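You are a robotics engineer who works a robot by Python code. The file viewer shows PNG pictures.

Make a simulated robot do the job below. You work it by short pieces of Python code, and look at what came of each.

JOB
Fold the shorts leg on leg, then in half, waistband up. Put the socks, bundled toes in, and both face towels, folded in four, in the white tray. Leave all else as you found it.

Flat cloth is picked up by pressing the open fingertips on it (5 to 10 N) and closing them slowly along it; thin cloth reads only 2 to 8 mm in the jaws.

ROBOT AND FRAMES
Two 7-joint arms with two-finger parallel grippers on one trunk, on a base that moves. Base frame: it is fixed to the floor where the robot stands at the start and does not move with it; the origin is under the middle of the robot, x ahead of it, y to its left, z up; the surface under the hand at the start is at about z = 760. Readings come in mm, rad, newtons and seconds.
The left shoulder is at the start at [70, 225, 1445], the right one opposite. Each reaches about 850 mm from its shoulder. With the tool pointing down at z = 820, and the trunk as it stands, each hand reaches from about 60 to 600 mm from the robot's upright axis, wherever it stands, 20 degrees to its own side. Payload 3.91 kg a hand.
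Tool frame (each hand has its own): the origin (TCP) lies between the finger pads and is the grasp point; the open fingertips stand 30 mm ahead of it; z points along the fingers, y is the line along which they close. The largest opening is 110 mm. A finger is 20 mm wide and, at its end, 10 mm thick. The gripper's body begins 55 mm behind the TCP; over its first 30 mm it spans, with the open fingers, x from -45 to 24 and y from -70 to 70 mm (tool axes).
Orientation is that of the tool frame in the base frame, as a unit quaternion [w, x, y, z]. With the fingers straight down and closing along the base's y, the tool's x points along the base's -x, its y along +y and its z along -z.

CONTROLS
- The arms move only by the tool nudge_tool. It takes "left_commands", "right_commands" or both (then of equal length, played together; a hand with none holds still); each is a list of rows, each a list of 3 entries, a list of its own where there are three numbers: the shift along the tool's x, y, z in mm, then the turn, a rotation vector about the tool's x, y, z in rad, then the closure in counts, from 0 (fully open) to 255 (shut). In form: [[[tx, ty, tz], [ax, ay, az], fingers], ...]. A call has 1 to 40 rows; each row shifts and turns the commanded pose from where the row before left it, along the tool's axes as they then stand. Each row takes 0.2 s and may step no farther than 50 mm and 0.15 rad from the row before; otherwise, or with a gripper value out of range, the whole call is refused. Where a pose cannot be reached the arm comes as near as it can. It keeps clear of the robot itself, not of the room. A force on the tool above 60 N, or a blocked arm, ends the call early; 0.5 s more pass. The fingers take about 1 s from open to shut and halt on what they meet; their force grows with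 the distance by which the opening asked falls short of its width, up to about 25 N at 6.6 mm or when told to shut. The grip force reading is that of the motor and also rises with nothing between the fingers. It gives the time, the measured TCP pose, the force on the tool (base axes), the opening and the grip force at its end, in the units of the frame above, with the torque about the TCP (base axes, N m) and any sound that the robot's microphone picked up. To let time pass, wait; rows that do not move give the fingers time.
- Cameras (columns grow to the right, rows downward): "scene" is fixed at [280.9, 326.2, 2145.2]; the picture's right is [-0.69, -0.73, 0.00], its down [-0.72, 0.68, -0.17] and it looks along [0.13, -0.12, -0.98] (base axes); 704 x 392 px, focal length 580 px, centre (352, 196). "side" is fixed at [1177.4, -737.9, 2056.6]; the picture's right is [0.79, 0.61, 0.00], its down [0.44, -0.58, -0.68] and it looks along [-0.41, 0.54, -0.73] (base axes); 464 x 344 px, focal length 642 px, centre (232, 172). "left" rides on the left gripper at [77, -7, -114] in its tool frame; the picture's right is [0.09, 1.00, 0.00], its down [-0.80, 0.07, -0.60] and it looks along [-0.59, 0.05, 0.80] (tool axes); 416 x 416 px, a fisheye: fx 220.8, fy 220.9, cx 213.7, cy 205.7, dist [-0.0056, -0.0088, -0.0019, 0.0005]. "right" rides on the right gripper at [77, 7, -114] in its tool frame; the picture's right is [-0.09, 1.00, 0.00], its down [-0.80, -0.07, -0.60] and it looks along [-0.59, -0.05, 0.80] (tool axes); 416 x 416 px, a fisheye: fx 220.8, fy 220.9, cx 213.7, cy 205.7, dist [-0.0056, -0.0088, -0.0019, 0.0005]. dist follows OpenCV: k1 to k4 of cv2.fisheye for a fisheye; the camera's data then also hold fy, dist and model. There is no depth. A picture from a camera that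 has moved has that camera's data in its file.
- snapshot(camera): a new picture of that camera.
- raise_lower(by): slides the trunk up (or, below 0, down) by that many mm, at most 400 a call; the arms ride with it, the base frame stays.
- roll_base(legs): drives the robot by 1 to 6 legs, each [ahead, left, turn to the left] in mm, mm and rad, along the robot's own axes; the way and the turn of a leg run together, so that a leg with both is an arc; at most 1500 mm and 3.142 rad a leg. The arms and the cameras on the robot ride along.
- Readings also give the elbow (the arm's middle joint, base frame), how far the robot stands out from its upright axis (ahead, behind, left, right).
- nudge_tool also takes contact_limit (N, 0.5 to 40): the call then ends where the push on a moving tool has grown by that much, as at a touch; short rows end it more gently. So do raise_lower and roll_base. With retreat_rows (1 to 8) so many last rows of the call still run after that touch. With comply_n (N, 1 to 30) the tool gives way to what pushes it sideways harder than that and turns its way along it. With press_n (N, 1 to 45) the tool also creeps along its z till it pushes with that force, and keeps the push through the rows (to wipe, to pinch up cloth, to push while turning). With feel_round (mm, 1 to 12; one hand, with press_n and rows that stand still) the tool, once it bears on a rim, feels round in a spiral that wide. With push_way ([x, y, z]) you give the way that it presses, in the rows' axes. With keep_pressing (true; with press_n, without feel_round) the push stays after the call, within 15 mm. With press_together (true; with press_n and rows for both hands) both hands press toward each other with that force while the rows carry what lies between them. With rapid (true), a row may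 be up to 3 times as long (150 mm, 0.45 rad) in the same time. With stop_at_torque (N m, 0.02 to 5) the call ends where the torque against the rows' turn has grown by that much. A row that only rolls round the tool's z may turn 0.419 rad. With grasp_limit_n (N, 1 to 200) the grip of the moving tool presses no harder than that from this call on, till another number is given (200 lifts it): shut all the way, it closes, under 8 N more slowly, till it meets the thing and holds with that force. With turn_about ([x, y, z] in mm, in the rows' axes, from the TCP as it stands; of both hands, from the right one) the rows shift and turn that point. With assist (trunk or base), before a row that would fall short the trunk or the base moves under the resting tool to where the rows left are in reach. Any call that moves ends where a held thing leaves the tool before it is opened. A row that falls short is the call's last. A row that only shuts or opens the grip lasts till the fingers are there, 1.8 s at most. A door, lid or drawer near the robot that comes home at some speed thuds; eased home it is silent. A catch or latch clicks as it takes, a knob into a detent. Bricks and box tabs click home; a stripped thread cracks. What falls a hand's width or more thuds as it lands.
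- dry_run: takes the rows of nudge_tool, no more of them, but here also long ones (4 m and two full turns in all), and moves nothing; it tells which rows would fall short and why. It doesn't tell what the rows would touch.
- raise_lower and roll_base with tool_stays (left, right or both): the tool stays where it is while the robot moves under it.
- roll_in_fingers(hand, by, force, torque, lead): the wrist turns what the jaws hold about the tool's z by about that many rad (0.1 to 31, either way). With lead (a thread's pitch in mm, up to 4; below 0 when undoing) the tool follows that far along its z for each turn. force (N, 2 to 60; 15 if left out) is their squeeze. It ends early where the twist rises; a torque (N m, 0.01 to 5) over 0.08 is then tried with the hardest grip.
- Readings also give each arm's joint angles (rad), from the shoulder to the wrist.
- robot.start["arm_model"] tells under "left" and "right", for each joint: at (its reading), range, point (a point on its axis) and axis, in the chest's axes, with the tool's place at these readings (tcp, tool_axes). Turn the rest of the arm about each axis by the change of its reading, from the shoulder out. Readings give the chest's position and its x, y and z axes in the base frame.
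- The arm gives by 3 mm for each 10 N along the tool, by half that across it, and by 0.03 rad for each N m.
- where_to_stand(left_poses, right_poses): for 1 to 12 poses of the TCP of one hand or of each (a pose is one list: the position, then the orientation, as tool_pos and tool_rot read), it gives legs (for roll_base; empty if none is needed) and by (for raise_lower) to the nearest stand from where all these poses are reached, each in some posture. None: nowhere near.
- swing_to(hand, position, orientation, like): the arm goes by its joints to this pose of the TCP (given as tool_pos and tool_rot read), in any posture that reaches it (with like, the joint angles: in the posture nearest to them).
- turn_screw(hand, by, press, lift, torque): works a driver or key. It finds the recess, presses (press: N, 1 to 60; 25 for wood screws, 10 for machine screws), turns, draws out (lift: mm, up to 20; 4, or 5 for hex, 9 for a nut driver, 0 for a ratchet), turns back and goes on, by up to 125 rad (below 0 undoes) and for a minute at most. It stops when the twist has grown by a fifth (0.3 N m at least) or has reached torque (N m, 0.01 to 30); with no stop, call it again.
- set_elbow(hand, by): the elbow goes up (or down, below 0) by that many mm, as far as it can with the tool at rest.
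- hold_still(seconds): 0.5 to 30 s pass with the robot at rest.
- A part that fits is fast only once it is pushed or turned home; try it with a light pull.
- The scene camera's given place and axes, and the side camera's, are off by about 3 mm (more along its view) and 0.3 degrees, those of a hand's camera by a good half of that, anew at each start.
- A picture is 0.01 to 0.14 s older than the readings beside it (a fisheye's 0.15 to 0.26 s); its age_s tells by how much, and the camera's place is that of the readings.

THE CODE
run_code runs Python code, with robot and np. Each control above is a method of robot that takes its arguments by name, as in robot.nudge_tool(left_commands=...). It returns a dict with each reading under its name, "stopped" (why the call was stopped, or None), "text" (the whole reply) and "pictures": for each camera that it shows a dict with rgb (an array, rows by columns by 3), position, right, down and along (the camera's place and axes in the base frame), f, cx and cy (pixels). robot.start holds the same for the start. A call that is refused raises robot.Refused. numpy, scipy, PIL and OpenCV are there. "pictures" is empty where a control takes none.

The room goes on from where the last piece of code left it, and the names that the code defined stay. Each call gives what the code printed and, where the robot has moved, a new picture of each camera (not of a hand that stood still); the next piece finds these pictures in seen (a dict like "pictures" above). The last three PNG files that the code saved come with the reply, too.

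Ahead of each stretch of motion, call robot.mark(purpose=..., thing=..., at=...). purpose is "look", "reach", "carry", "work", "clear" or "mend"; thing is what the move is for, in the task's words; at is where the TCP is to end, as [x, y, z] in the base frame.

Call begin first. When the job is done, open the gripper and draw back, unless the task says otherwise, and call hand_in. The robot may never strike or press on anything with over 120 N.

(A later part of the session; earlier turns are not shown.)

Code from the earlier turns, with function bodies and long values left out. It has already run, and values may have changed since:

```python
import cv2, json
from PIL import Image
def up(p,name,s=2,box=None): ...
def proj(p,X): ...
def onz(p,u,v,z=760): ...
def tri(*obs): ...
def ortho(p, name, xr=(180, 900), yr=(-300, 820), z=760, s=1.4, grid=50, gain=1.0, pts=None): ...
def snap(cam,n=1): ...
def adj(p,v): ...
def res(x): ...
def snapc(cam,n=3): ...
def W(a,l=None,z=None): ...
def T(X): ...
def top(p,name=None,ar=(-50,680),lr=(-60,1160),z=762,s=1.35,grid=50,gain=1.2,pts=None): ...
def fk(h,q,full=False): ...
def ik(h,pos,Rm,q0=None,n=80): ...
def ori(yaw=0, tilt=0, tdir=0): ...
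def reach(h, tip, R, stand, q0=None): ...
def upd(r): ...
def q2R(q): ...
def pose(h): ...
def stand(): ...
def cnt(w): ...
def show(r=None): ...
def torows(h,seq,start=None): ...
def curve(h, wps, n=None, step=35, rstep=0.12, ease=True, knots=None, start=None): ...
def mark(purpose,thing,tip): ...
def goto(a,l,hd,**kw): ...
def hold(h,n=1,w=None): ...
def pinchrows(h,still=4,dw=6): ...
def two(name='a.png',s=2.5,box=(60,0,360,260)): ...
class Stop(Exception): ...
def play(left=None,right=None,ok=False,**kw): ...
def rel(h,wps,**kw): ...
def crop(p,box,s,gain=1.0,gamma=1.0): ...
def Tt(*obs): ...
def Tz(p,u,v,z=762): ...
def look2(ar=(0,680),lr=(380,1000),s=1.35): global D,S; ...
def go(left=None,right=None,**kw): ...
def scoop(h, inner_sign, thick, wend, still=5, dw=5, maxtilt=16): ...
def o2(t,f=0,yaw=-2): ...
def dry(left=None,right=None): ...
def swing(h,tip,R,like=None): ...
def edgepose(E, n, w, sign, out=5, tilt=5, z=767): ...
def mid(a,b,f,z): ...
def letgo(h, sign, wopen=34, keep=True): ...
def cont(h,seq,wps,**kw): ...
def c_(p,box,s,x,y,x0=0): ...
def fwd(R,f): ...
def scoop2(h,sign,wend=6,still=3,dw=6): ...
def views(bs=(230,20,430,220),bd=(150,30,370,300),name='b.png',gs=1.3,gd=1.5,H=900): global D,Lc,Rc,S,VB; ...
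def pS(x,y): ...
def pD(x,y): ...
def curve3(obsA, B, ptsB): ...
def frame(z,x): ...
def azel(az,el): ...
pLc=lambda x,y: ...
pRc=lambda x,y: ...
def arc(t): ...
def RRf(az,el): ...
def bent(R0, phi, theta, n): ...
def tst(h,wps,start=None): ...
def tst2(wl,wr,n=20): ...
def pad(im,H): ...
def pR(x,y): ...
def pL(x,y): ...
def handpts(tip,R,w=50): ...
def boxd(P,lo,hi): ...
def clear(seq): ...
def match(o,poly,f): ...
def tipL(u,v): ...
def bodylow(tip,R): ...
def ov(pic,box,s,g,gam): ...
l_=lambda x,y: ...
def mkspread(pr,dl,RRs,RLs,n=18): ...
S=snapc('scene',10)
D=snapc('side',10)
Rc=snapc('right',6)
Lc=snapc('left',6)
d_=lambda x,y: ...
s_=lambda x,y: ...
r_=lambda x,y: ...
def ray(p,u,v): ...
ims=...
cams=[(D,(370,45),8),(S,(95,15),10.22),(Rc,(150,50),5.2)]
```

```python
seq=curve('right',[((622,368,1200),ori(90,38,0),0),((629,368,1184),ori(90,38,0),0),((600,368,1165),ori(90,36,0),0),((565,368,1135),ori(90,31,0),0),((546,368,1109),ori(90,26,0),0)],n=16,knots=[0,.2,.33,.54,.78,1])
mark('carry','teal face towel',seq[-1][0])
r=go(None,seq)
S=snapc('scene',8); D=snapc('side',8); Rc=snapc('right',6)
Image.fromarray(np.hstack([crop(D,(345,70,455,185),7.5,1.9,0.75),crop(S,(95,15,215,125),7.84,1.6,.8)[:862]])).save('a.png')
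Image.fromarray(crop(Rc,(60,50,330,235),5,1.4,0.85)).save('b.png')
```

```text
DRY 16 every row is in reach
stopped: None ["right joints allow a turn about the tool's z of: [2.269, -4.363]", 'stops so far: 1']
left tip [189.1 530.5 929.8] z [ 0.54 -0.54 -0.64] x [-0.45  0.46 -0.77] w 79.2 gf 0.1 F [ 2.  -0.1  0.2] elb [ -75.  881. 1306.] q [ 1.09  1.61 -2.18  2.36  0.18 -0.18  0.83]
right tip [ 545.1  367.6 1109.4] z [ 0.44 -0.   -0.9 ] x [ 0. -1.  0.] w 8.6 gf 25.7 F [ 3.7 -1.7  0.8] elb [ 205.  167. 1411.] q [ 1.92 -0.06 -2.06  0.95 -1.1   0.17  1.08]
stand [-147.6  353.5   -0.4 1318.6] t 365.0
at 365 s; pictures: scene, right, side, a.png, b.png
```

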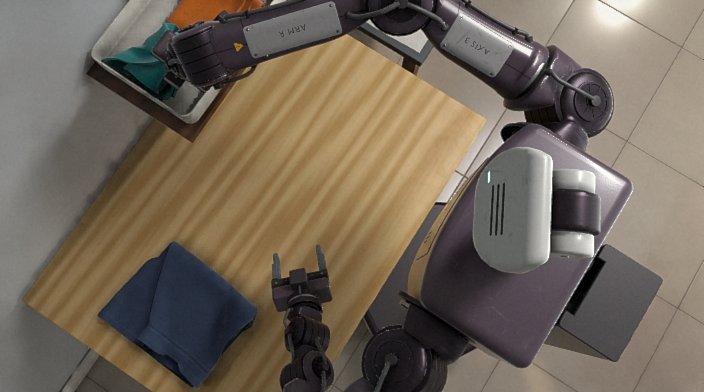

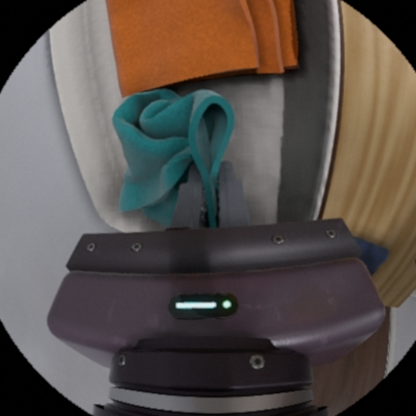

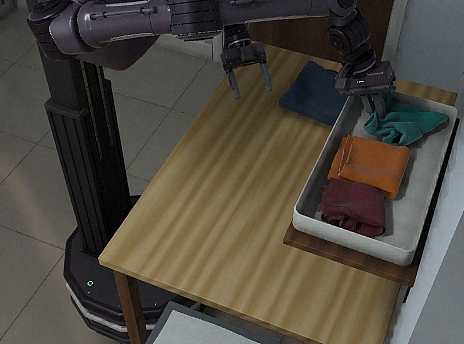

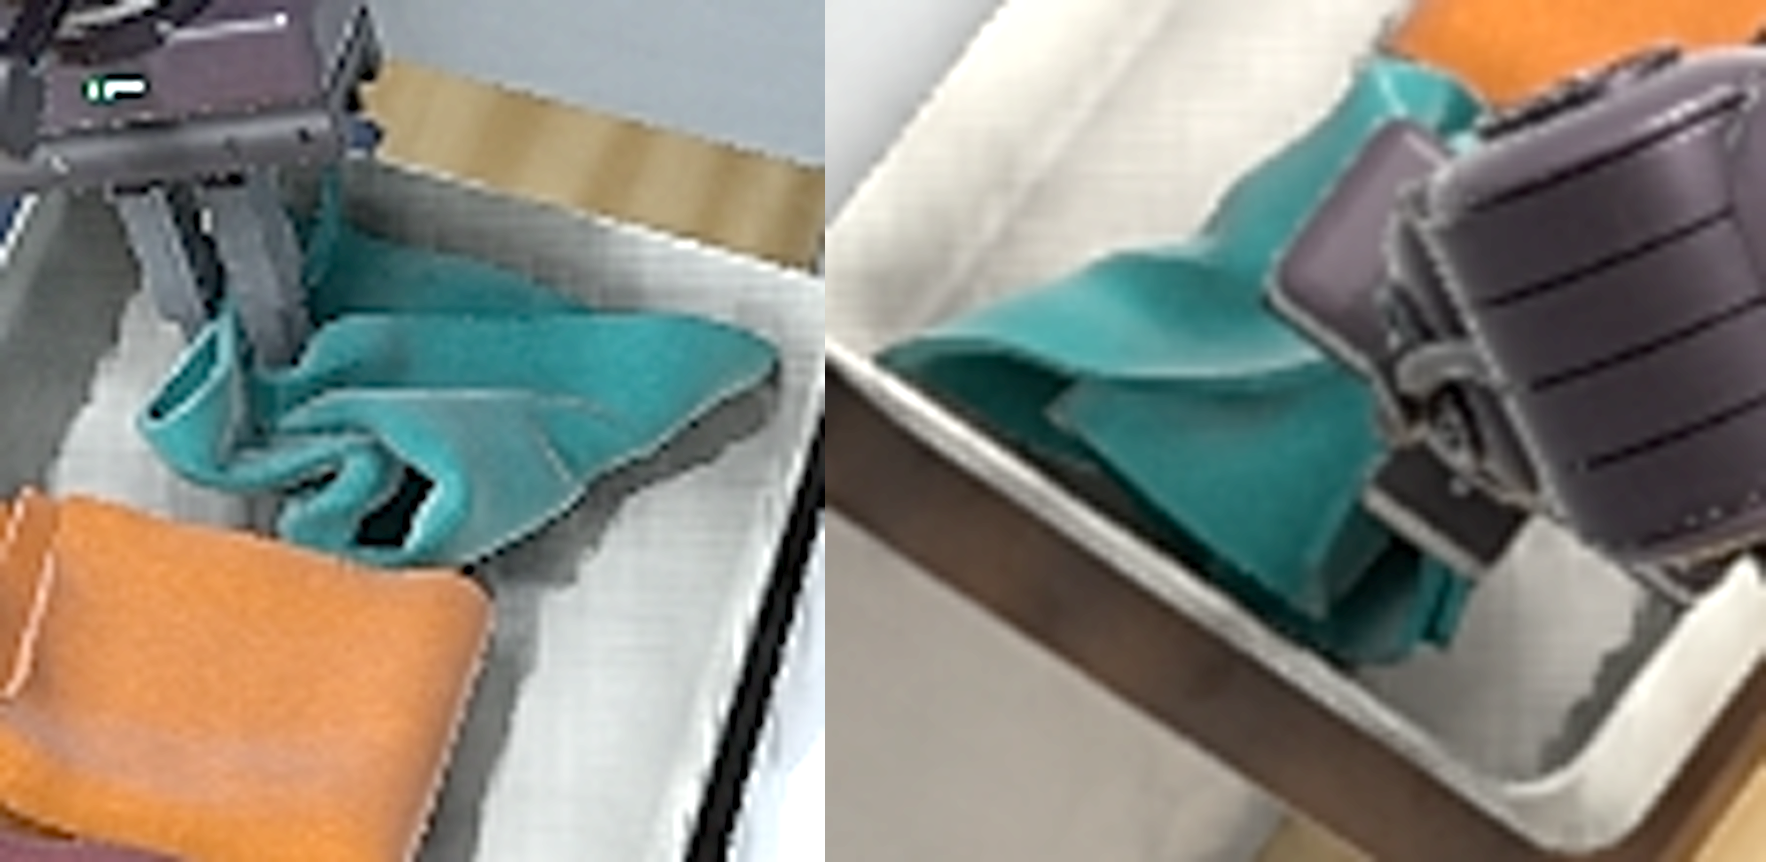

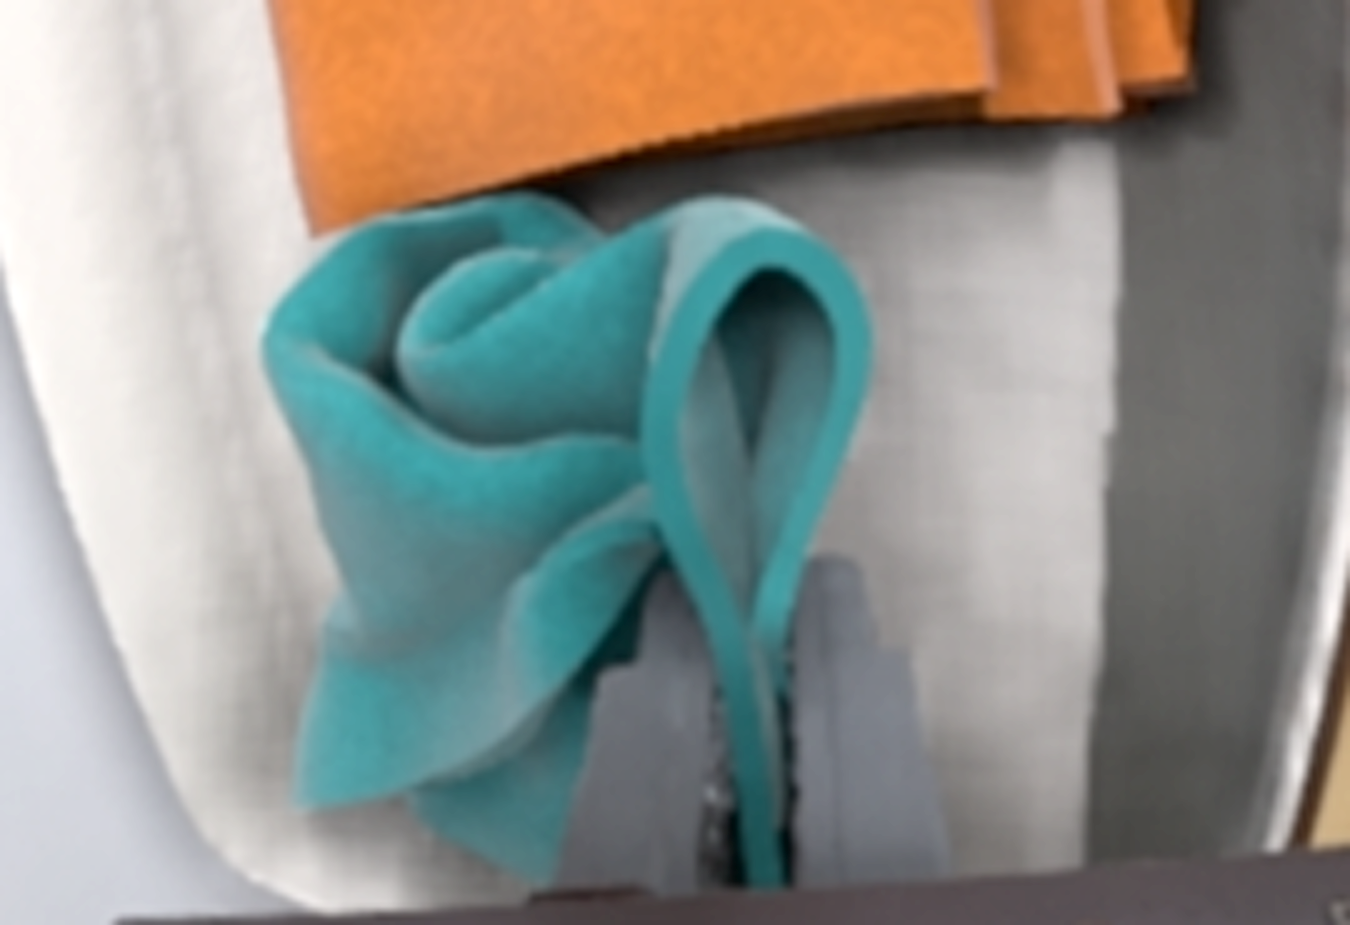

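```python
seq=curve('right',[((568,368,1165),ori(90,30,0),0),((570,368,1255),ori(90,34,0),0),((480,368,1290),ori(88,34,0),0),((350,368,1250),ori(65,28,0),0),((320,370,1100),ori(25,14,20),0),((350,375,960),ori(0,8,90),0)],n=34)
print(dry(None,seq)); print(min(c[0] for c in clear(seq)[6:]))
mark('mend','teal face towel',seq[-1][0])
r=go(None,seq)
S=snapc('scene',8); D=snapc('side',8); Rc=snapc('right',6); Lc=snapc('left',6)
Image.fromarray(np.hstack([crop(D,(230,90,320,210),7,1.9,0.75),crop(S,(215,90,335,200),7.64,1.6,.8)[:840]])).save('a.png')
Image.fromarray(np.hstack([crop(Rc,(100,50,300,235),4.3,1.5,0.85),crop(Lc,(140,60,340,245),4.3,1.8,0.8)])).save('b.png')
```

```text
every row is in reach
62
DRY 34 every row is in reach
stopped: None ["right joints allow a turn about the tool's z of: [0.175, -6.283]", 'stops so far: 1']
left tip [189.3 530.5 929.7] z [ 0.54 -0.54 -0.64] x [-0.45  0.46 -0.77] w 79.2 gf 0.1 F [ 2.3 -1.  -0.7] elb [ -75.  881. 1306.] q [ 1.09  1.61 -2.18  2.36  0.18 -0.17  0.83]
right tip [348.6 375.1 961. ] z [-0.01  0.14 -0.99] x [-1.   -0.    0.01] w 8.4 gf 25.1 F [ 3.  -1.2 -0.2] elb [ 218.   94. 1353.] q [ 1.71  0.18 -1.99  1.46 -1.06  0.22  2.87]
stand [-147.6  353.5   -0.4 1319. ] t 373.1
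at 375 s; pictures: scene, right, side, a.png, b.png
```

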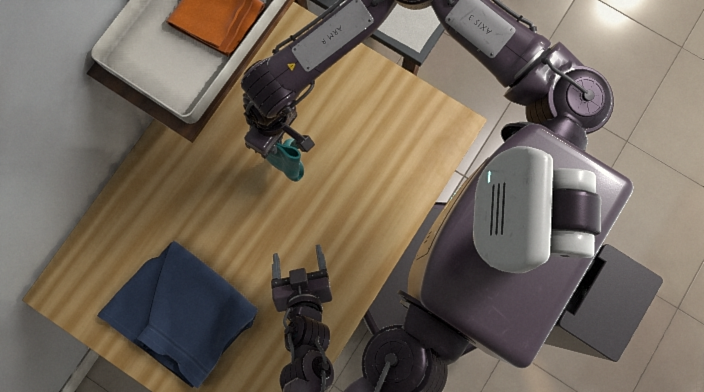

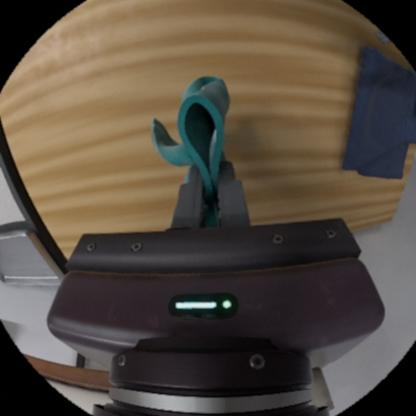

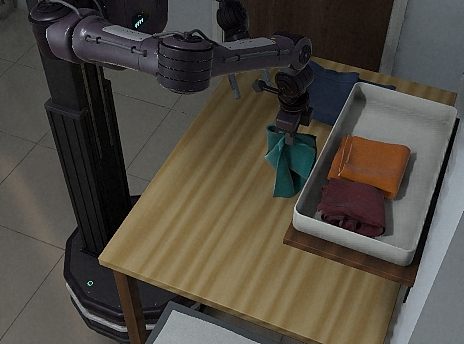

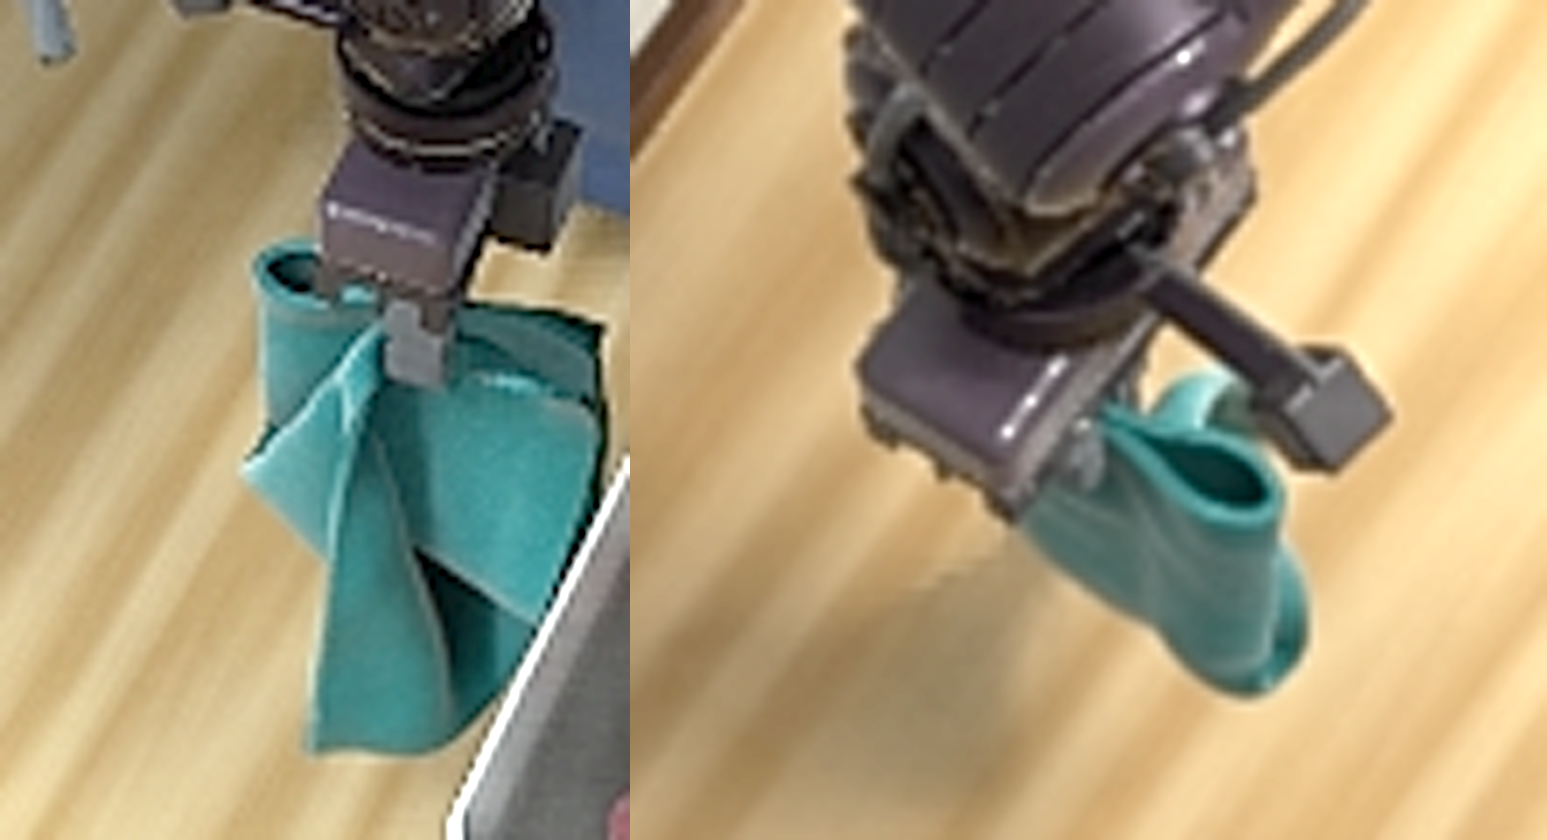

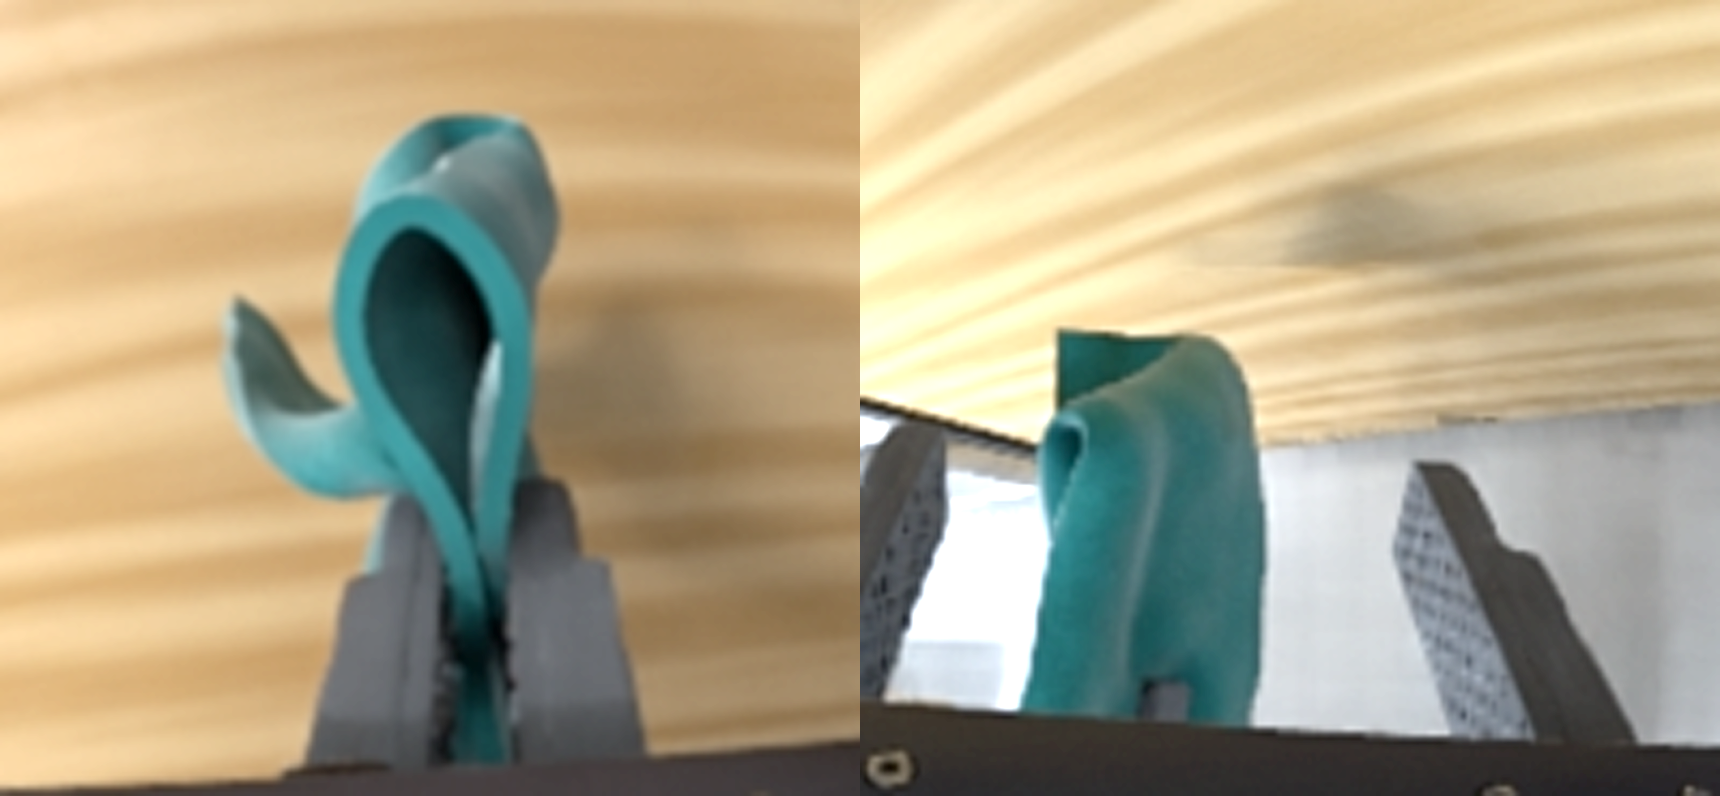

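```python
d_=lambda x,y:c_(D,(230,90,320,210),7,x,y); s_=lambda x,y:c_(S,(215,90,335,200),7.64,x,y,630)
r_=lambda x,y:c_(Rc,(100,50,300,235),4.3,x,y); l_=lambda x,y:c_(Lc,(140,60,340,245),4.3,x,y,860)
print('D',Tt(d_(310,750),l_(1058,331)))
print('tip',Tt(d_(245,470),r_(237,298)), 'or D',Tt(d_(310,750),r_(237,298)))
print('B',Tt(l_(1065,412),r_(465,118),s_(1265,692)))
print('tube end',Tt(d_(258,262),r_(412,200),s_(1262,505)))
hl=[(1058,331),(1130,335),(1190,335),(1225,352),(1248,400),(1258,460),(1265,540),(1258,640),(1250,720)]
for pt in ((370,750),(430,745),(480,705),(535,632)): print('bottom hem',pt,match(d_(*pt),hl,l_))
print('corner 2',[Tz(*d_(590,405),z) for z in (940,960,980)],'corner 34',[Tz(*d_(603,328),z) for z in (960,980,1000)])
Image.fromarray(np.hstack([crop(D,(255,115,325,205),10,2.1,0.7),crop(Lc,(175,125,245,235),8.19,2.2,0.7)[:900]])).save('a.png')
```

```text
D (array([334.6, 313.7, 806.1]), [0.7, 0.7])
tip (array([303.8, 333.4, 922.9]), [6.0, 6.0]) or D (array([333.7, 318.4, 800.9]), [0.1, 0.1])
B (array([282.2, 391.2, 871.1]), [3.3, 2.5, 5.0])
tube end (array([288.4, 367.1, 987.8]), [2.2, 1.5, 2.9])
bottom hem (370, 750) (array([354.6, 325.3, 803.4]), 0.1)
bottom hem (430, 745) (array([373.2, 338.4, 800.9]), 0.1)
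bottom hem (480, 705) (array([384.5, 360.2, 805.6]), 0.1)
bottom hem (535, 632) (array([397.3, 377.3, 833.9]), 0.1)
corner 2 [array([403. , 392.2, 940. ]), array([407.7, 372.5, 960. ]), array([412.4, 352.8, 980. ])] corner 34 [array([399.7, 410.4, 960. ]), array([404.5, 390. , 980. ]), array([ 409.3,  369.6, 1000. ])]
at 375 s; pictures: a.png
```

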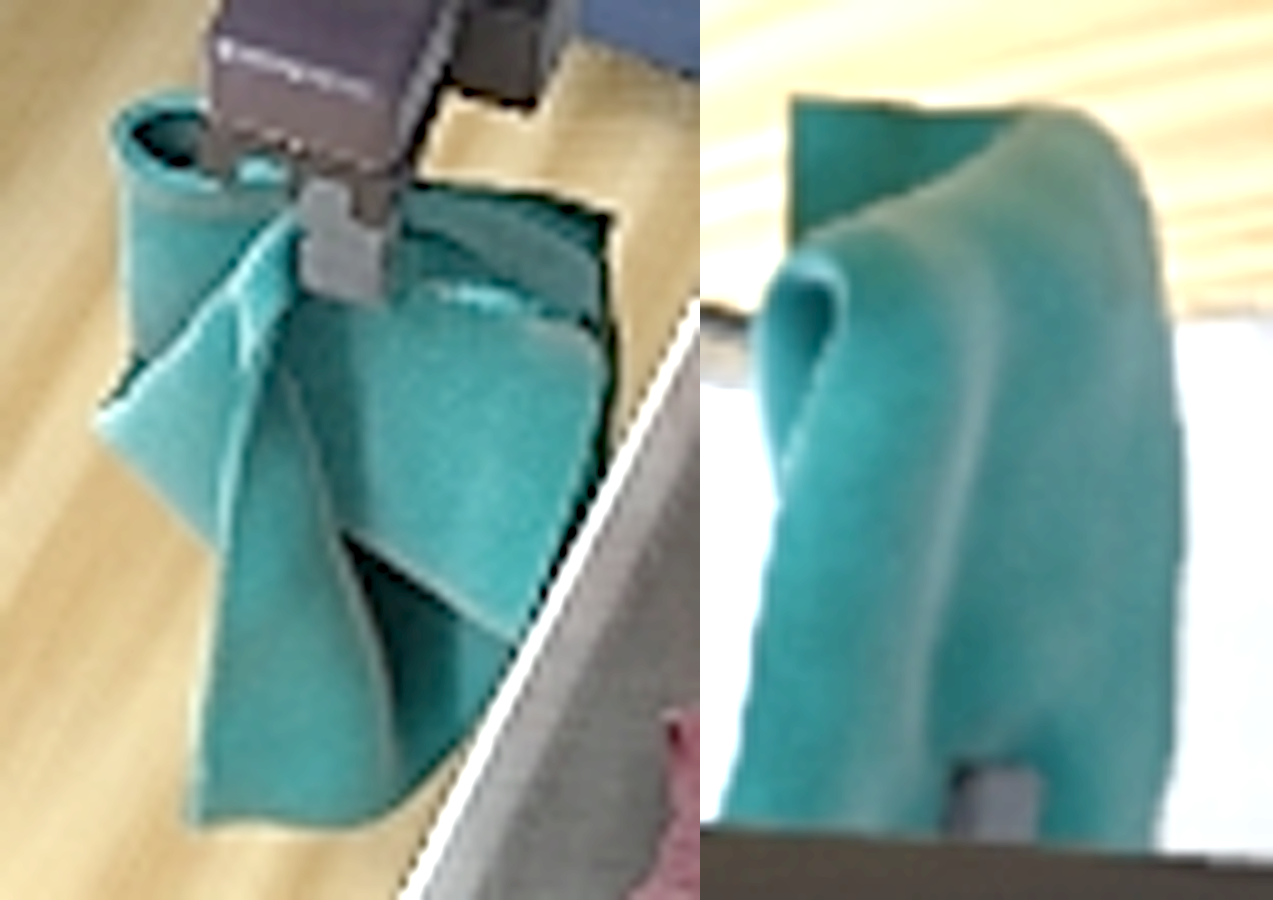

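```python
seq=curve('right',[((378,345,940),ori(2,6,90),0),((370,345,916),ori(2,6,90),0),((335,375,888),ori(2,4,90),0),((300,398,862),ori(2,4,90),0)],n=14)
print(min(c[0] for c in clear(seq)))
mark('mend','teal face towel',(215,310,775))
r=go(None,seq)
def peek(bd=(205,130,305,235),bs=(265,115,375,215)):
    global S,D,Rc,Lc,d_,s_,r_,l_
    S=snapc('scene',8); D=snapc('side',8); Rc=snapc('right',5); Lc=snapc('left',5)
    sd=800/(bd[3]-bd[1]); ss=800/(bs[3]-bs[1]); a=crop(D,bd,sd,2,0.75)[:799]; b=crop(S,bs,ss,1.6,.8)[:799]
    Image.fromarray(np.hstack([a,b])).save('a.png')
    Image.fromarray(np.hstack([crop(Rc,(100,40,320,235),4,1.6,0.85),crop(Lc,(90,40,310,235),4,1.8,0.8)])).save('b.png')
    w=a.shape[1]; d_=lambda x,y:c_(D,bd,sd,x,y); s_=lambda x,y:c_(S,bs,ss,x,y,w); r_=lambda x,y:c_(Rc,(100,40),4,x,y); l_=lambda x,y:c_(Lc,(90,40),4,x,y,880)
peek()
```

```text
32
DRY 14 every row is in reach
stopped: None ["right joints allow a turn about the tool's z of: [0.349, -6.283]", 'stops so far: 1']
left tip [189.1 530.2 929.9] z [ 0.54 -0.54 -0.64] x [-0.45  0.46 -0.77] w 79.2 gf 0.2 F [ 1.9 -0.6 -0.2] elb [ -74.  881. 1307.] q [ 1.09  1.6  -2.18  2.36  0.18 -0.17  0.83]
right tip [300.4 398.2 862.3] z [ 0.    0.07 -1.  ] x [-1.   -0.03 -0.  ] w 8.4 gf 24.8 F [ 1.4 -1.  -1.5] elb [ 219.  126. 1277.] q [ 1.45  0.07 -1.98  1.38 -1.07 -0.03  2.86]
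stand [-147.6  353.5   -0.4 1320.4] t 378.2
at 378 s; pictures: scene, right, side, a.png, b.png
```

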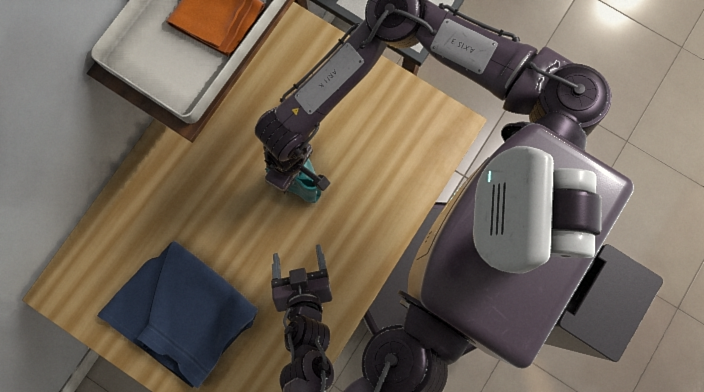

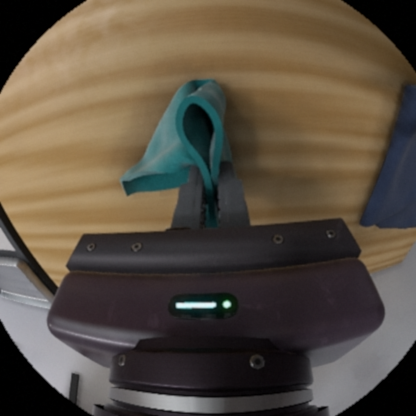

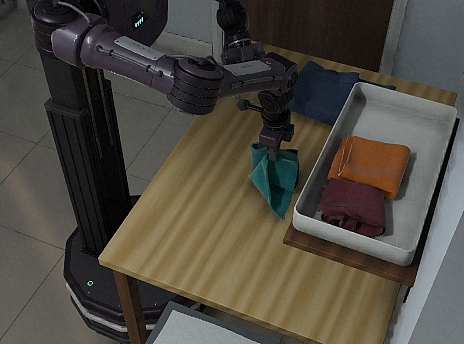

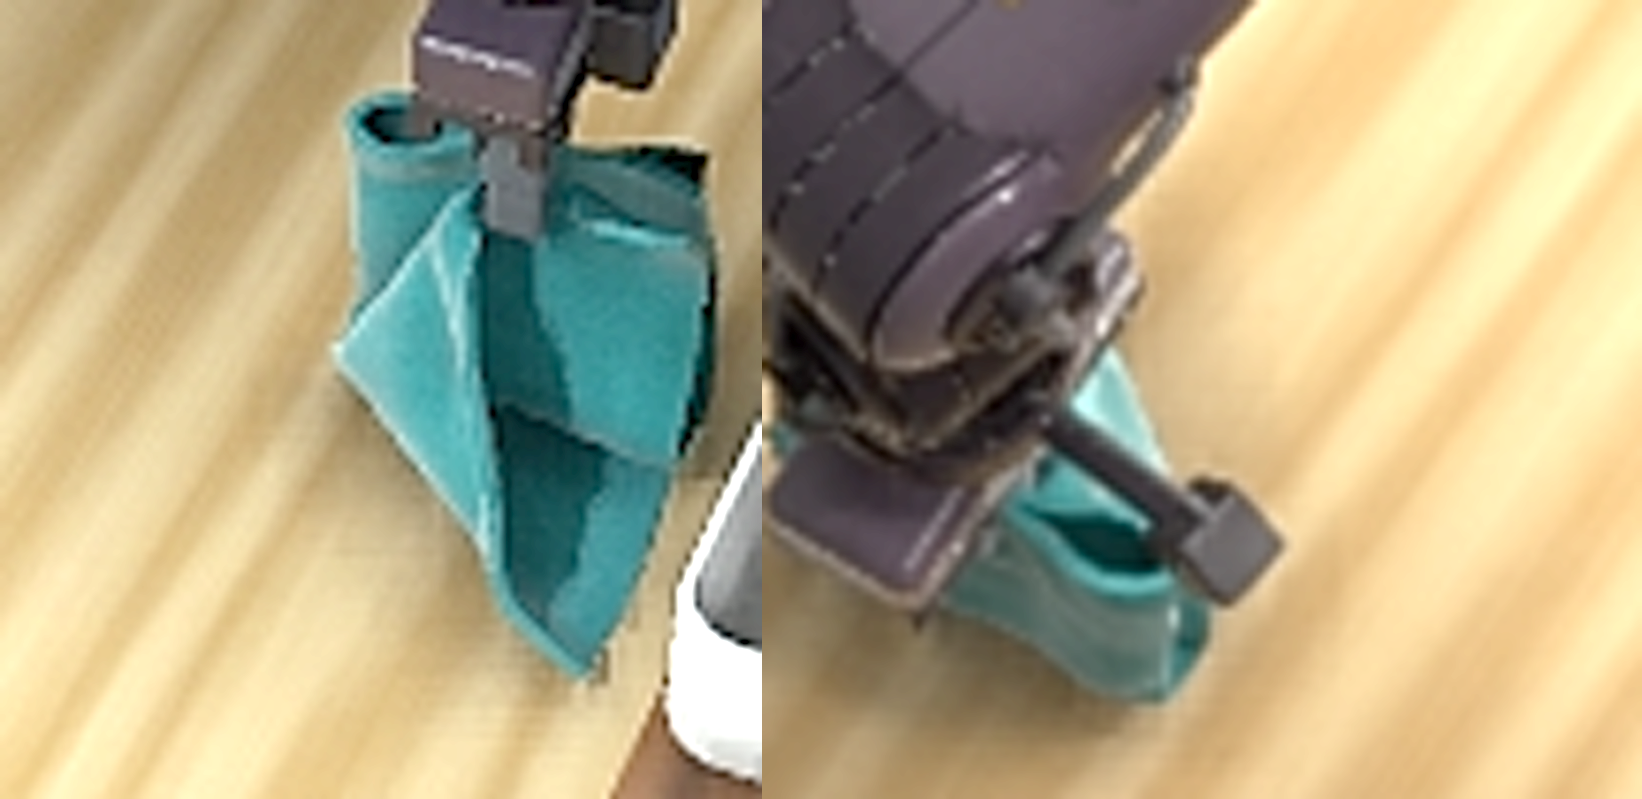

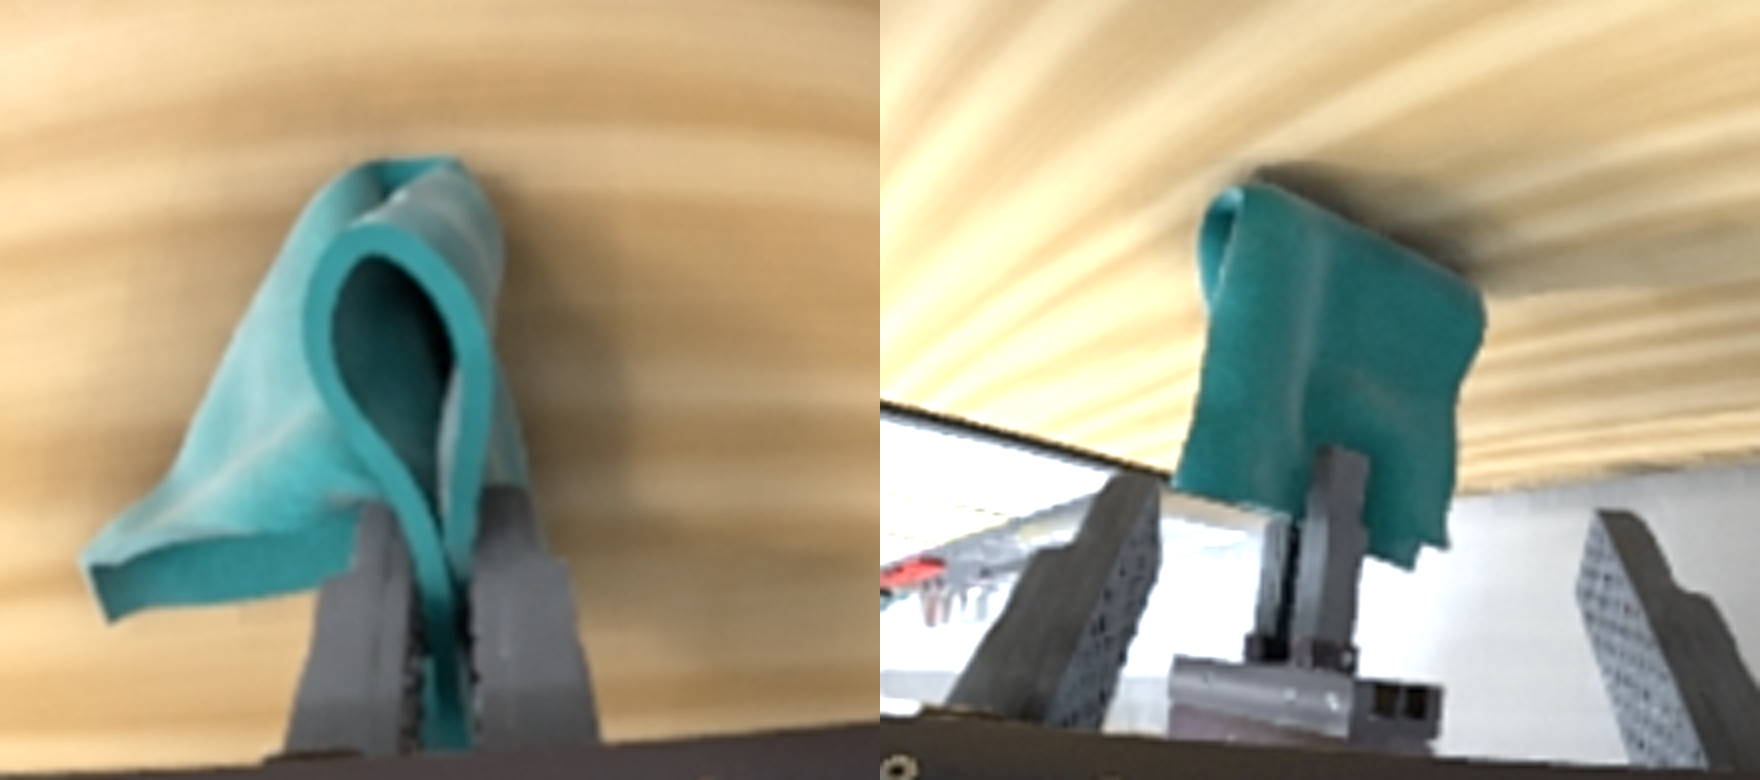

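```python
print('D',Tt(d_(587,680),r_(110,622)))
print('C',Tz(*d_(675,465),768), Tz(*l_(1478,290),772))
print('B',Tt(l_(1235,185),r_(430,160)),Tz(*d_(335,350),775))
print('hem',Tz(*d_(640,570),763),Tt(d_(500,600),r_(83,555)))
```

```text
D (array([370.2, 286.6, 765.8]), [1.1, 1.1])
C [364.4 385.9 768. ] [359.7 423.7 772. ]
B (array([237.2, 402.7, 772.1]), [1.4, 1.4]) [237.3 382.6 775. ]
hem [368.5 340.3 763. ] (array([335.3, 292.7, 783.8]), [0.7, 0.7])
at 378 s; pictures: none, as the robot has not moved
```

```python
seq=curve('right',[((298,366,848),ori(2,8,90),0),((295,338,815),ori(2,13,90),0),((293,328,781),ori(2,16,90),0)],n=12)
mark('mend','teal face towel',seq[-1][0])
r=go(None,seq)
peek(bd=(215,145,305,235),bs=(265,110,375,210))
```

```text
DRY 12 every row is in reach
stopped: None ["right joints allow a turn about the tool's z of: [1.92, -5.934]", 'stops so far: 1']
left tip [189.  530.2 929.8] z [ 0.54 -0.54 -0.64] x [-0.45  0.46 -0.77] w 79.2 gf 0.0 F [ 2.3 -0.8 -0.6] elb [ -75.  881. 1306.] q [ 1.09  1.61 -2.18  2.36  0.18 -0.17  0.83]
right tip [293.5 327.4 781.7] z [ 0.    0.27 -0.96] x [-1.   -0.03 -0.01] w 8.4 gf 25.2 F [ 2.4 -0.3  0.6] elb [ 188.   30. 1224.] q [ 1.26  0.4  -2.    1.45 -0.74 -0.09  2.54]
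stand [-147.6  353.5   -0.4 1318.9] t 381.2
at 381 s; pictures: scene, right, side, a.png, b.png
```

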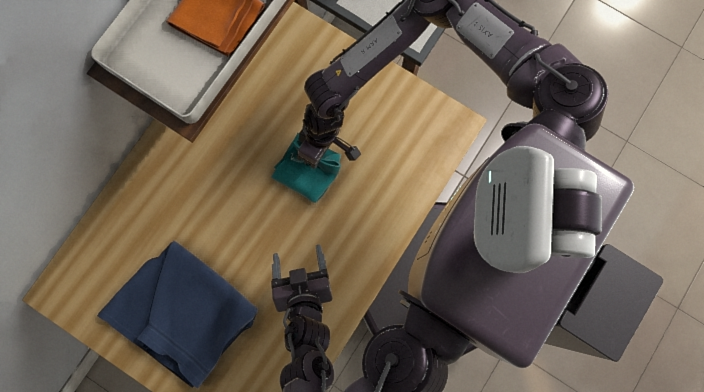

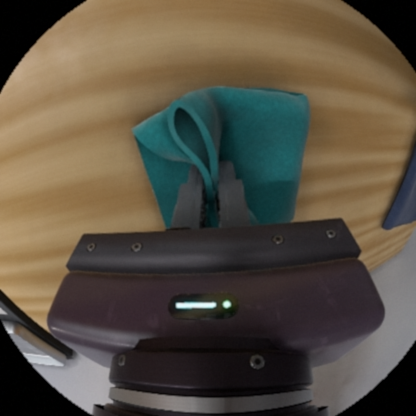

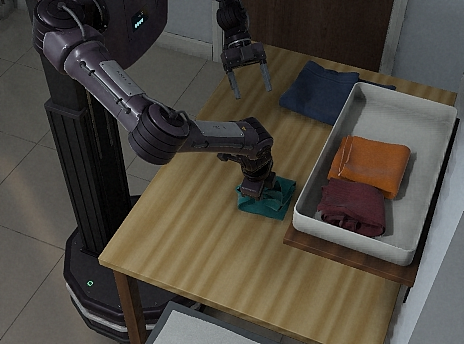

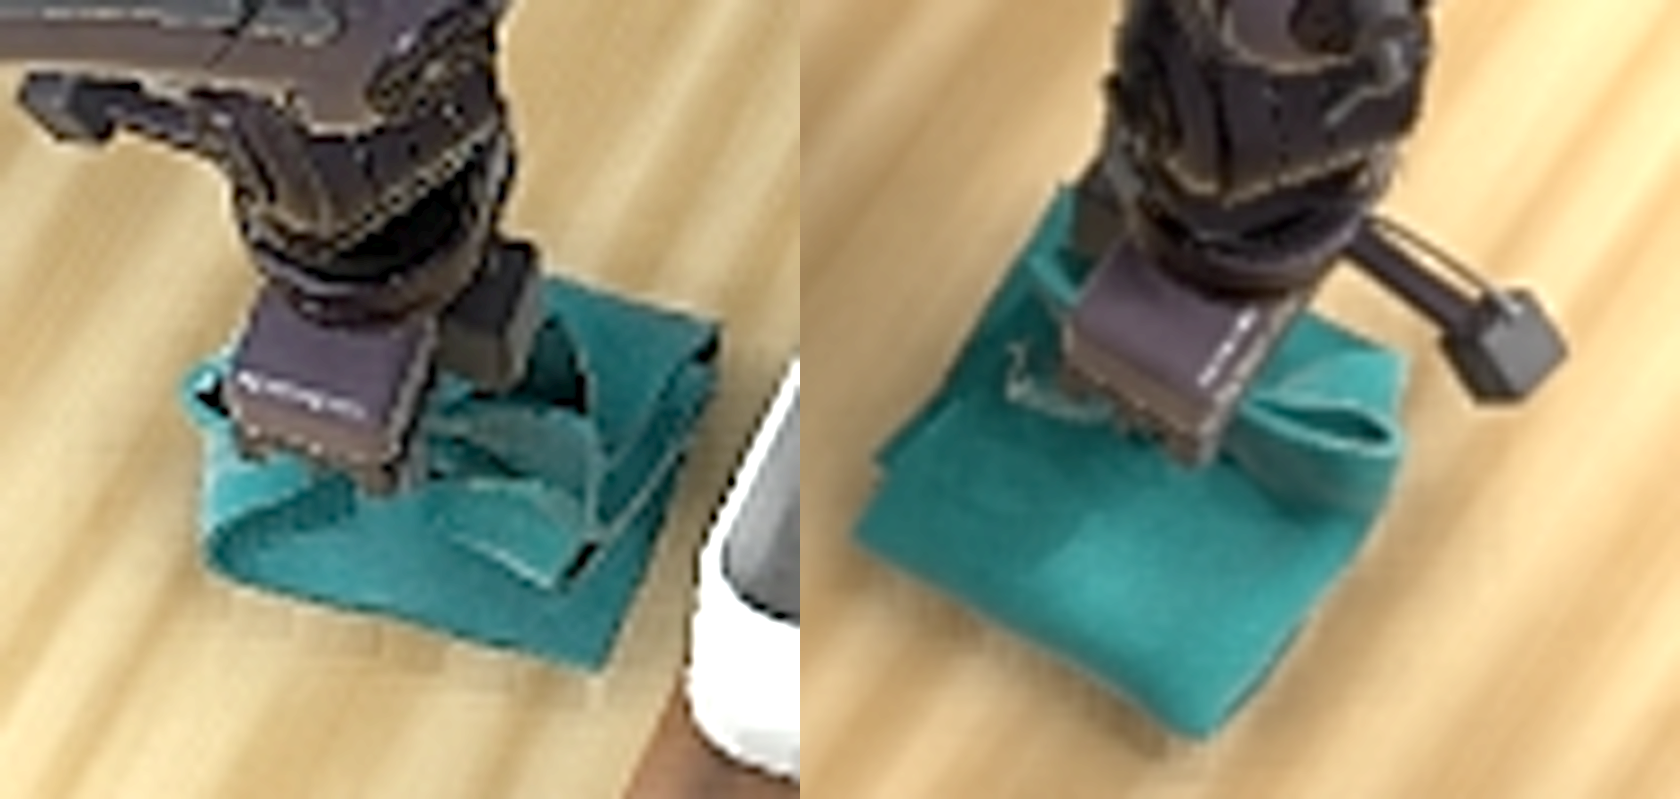

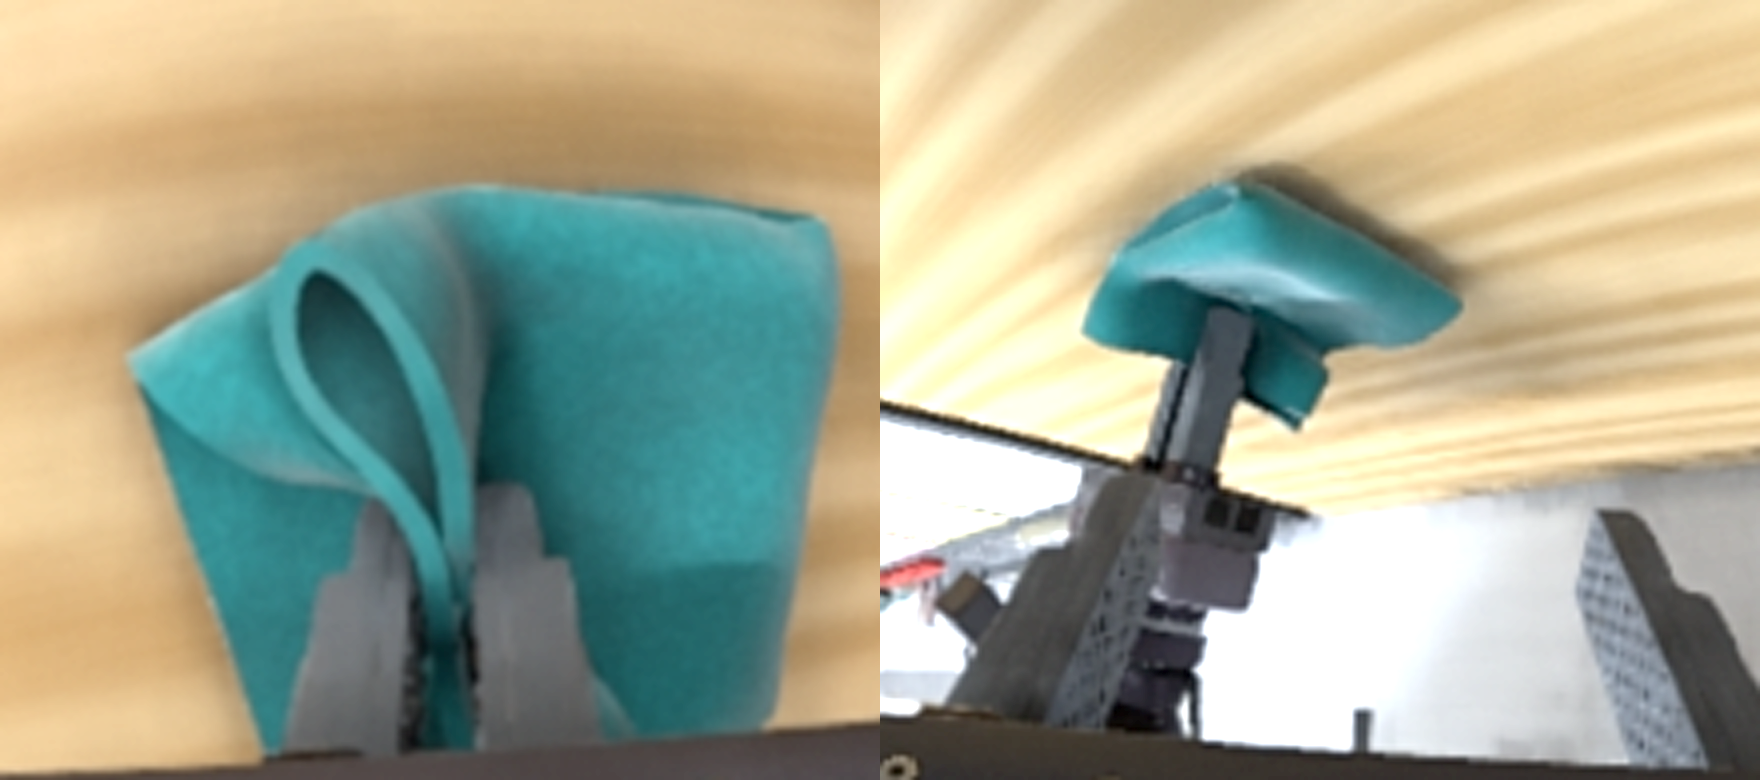

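```python
print('D',Tz(*d_(600,670),763),'A',Tt(d_(210,555),r_(130,357)),'mid hem',Tz(*d_(400,620),763),Tz(*r_(200,570),763))
Image.fromarray(np.hstack([top(S,None,ar=(200,400),lr=(260,460),z=772,s=4,grid=20,gain=1.6),top(D,None,ar=(200,400),lr=(260,460),z=764,s=4,grid=20,gain=2.2)])).save('a.png')
```

```text
D [371.2 284.9 763. ] A (array([253.1, 275.9, 767.7]), [0.4, 0.4]) mid hem [311.5 278.9 763. ] [300.6 280.1 763. ]
at 381 s; pictures: a.png
```

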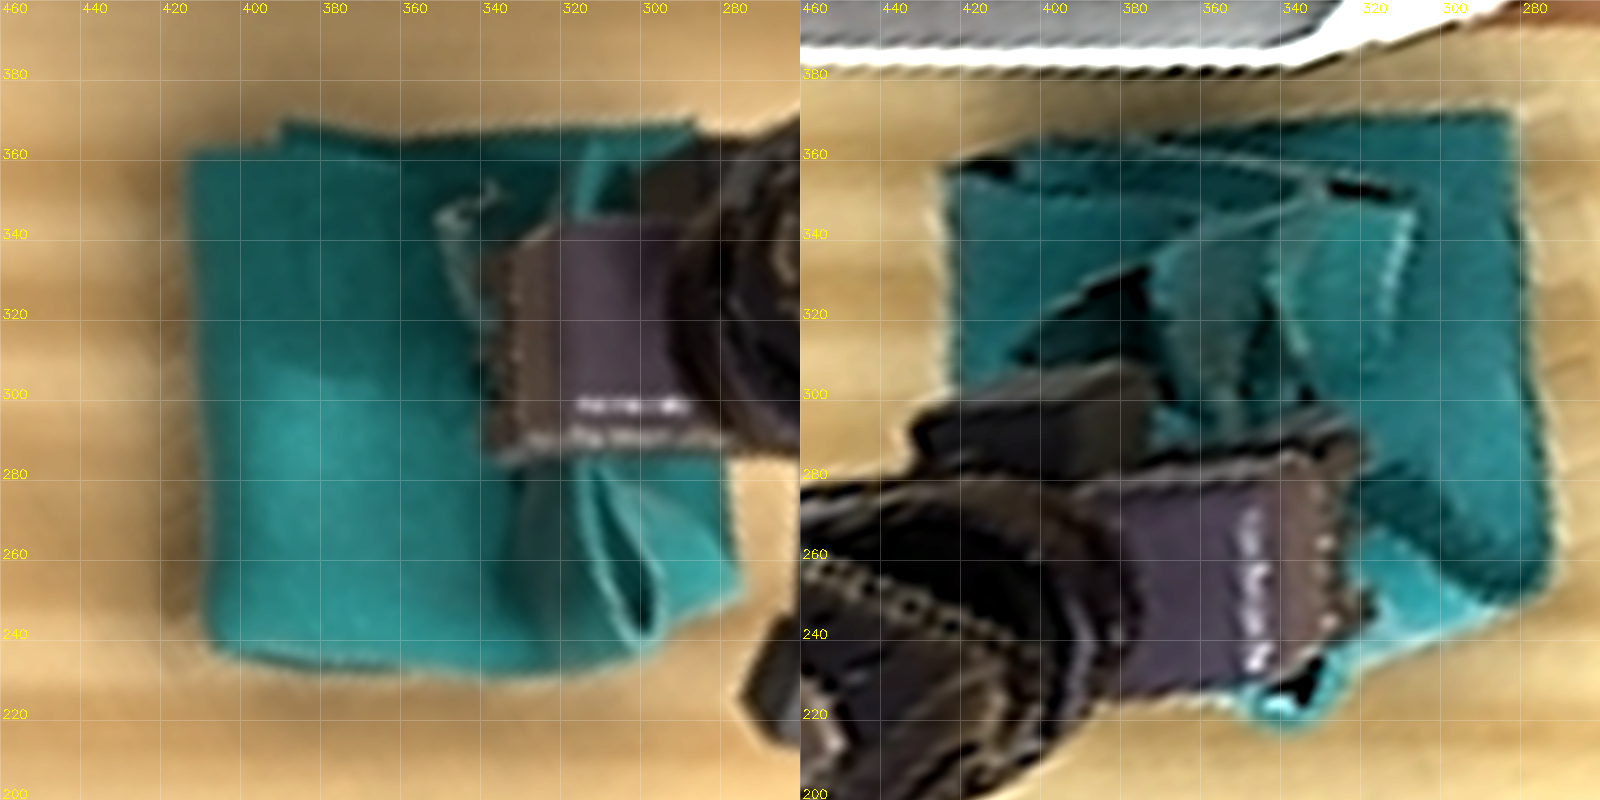

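```python
p,R=pose('right')
seq=[(p+[da,-(w-8.4)/2,dz],ori(3,ln,90),w) for w,da,dz,ln in ((12,3,1,16),(22,4,3,15),(34,4,6,13),(46,4,9,12),(58,4,12,11),(68,4,14,10),(68,4,15,10))]
r=go(None,seq)
peek(bd=(215,145,305,235),bs=(265,110,375,210))
```

```text
DRY 7 every row is in reach
stopped: None ["right joints allow a turn about the tool's z of: [1.047, -5.934]", 'stops so far: 1']
left tip [189.2 530.5 929.7] z [ 0.54 -0.54 -0.64] x [-0.45  0.46 -0.77] w 79.2 gf 0.1 F [ 2.2 -0.6 -0.4] elb [ -75.  881. 1306.] q [ 1.09  1.61 -2.18  2.36  0.18 -0.17  0.83]
right tip [297.7 297.9 796.2] z [-0.    0.18 -0.98] x [-1.   -0.05 -0.01] w 68.4 gf 0.0 F [ 1.6 -0.4  0.2] elb [ 191.   25. 1239.] q [ 1.31  0.42 -2.01  1.48 -0.86 -0.1   2.56]
stand [-147.6  353.5   -0.4 1318.9] t 383.0
at 383 s; pictures: scene, right, side, a.png, b.png
```

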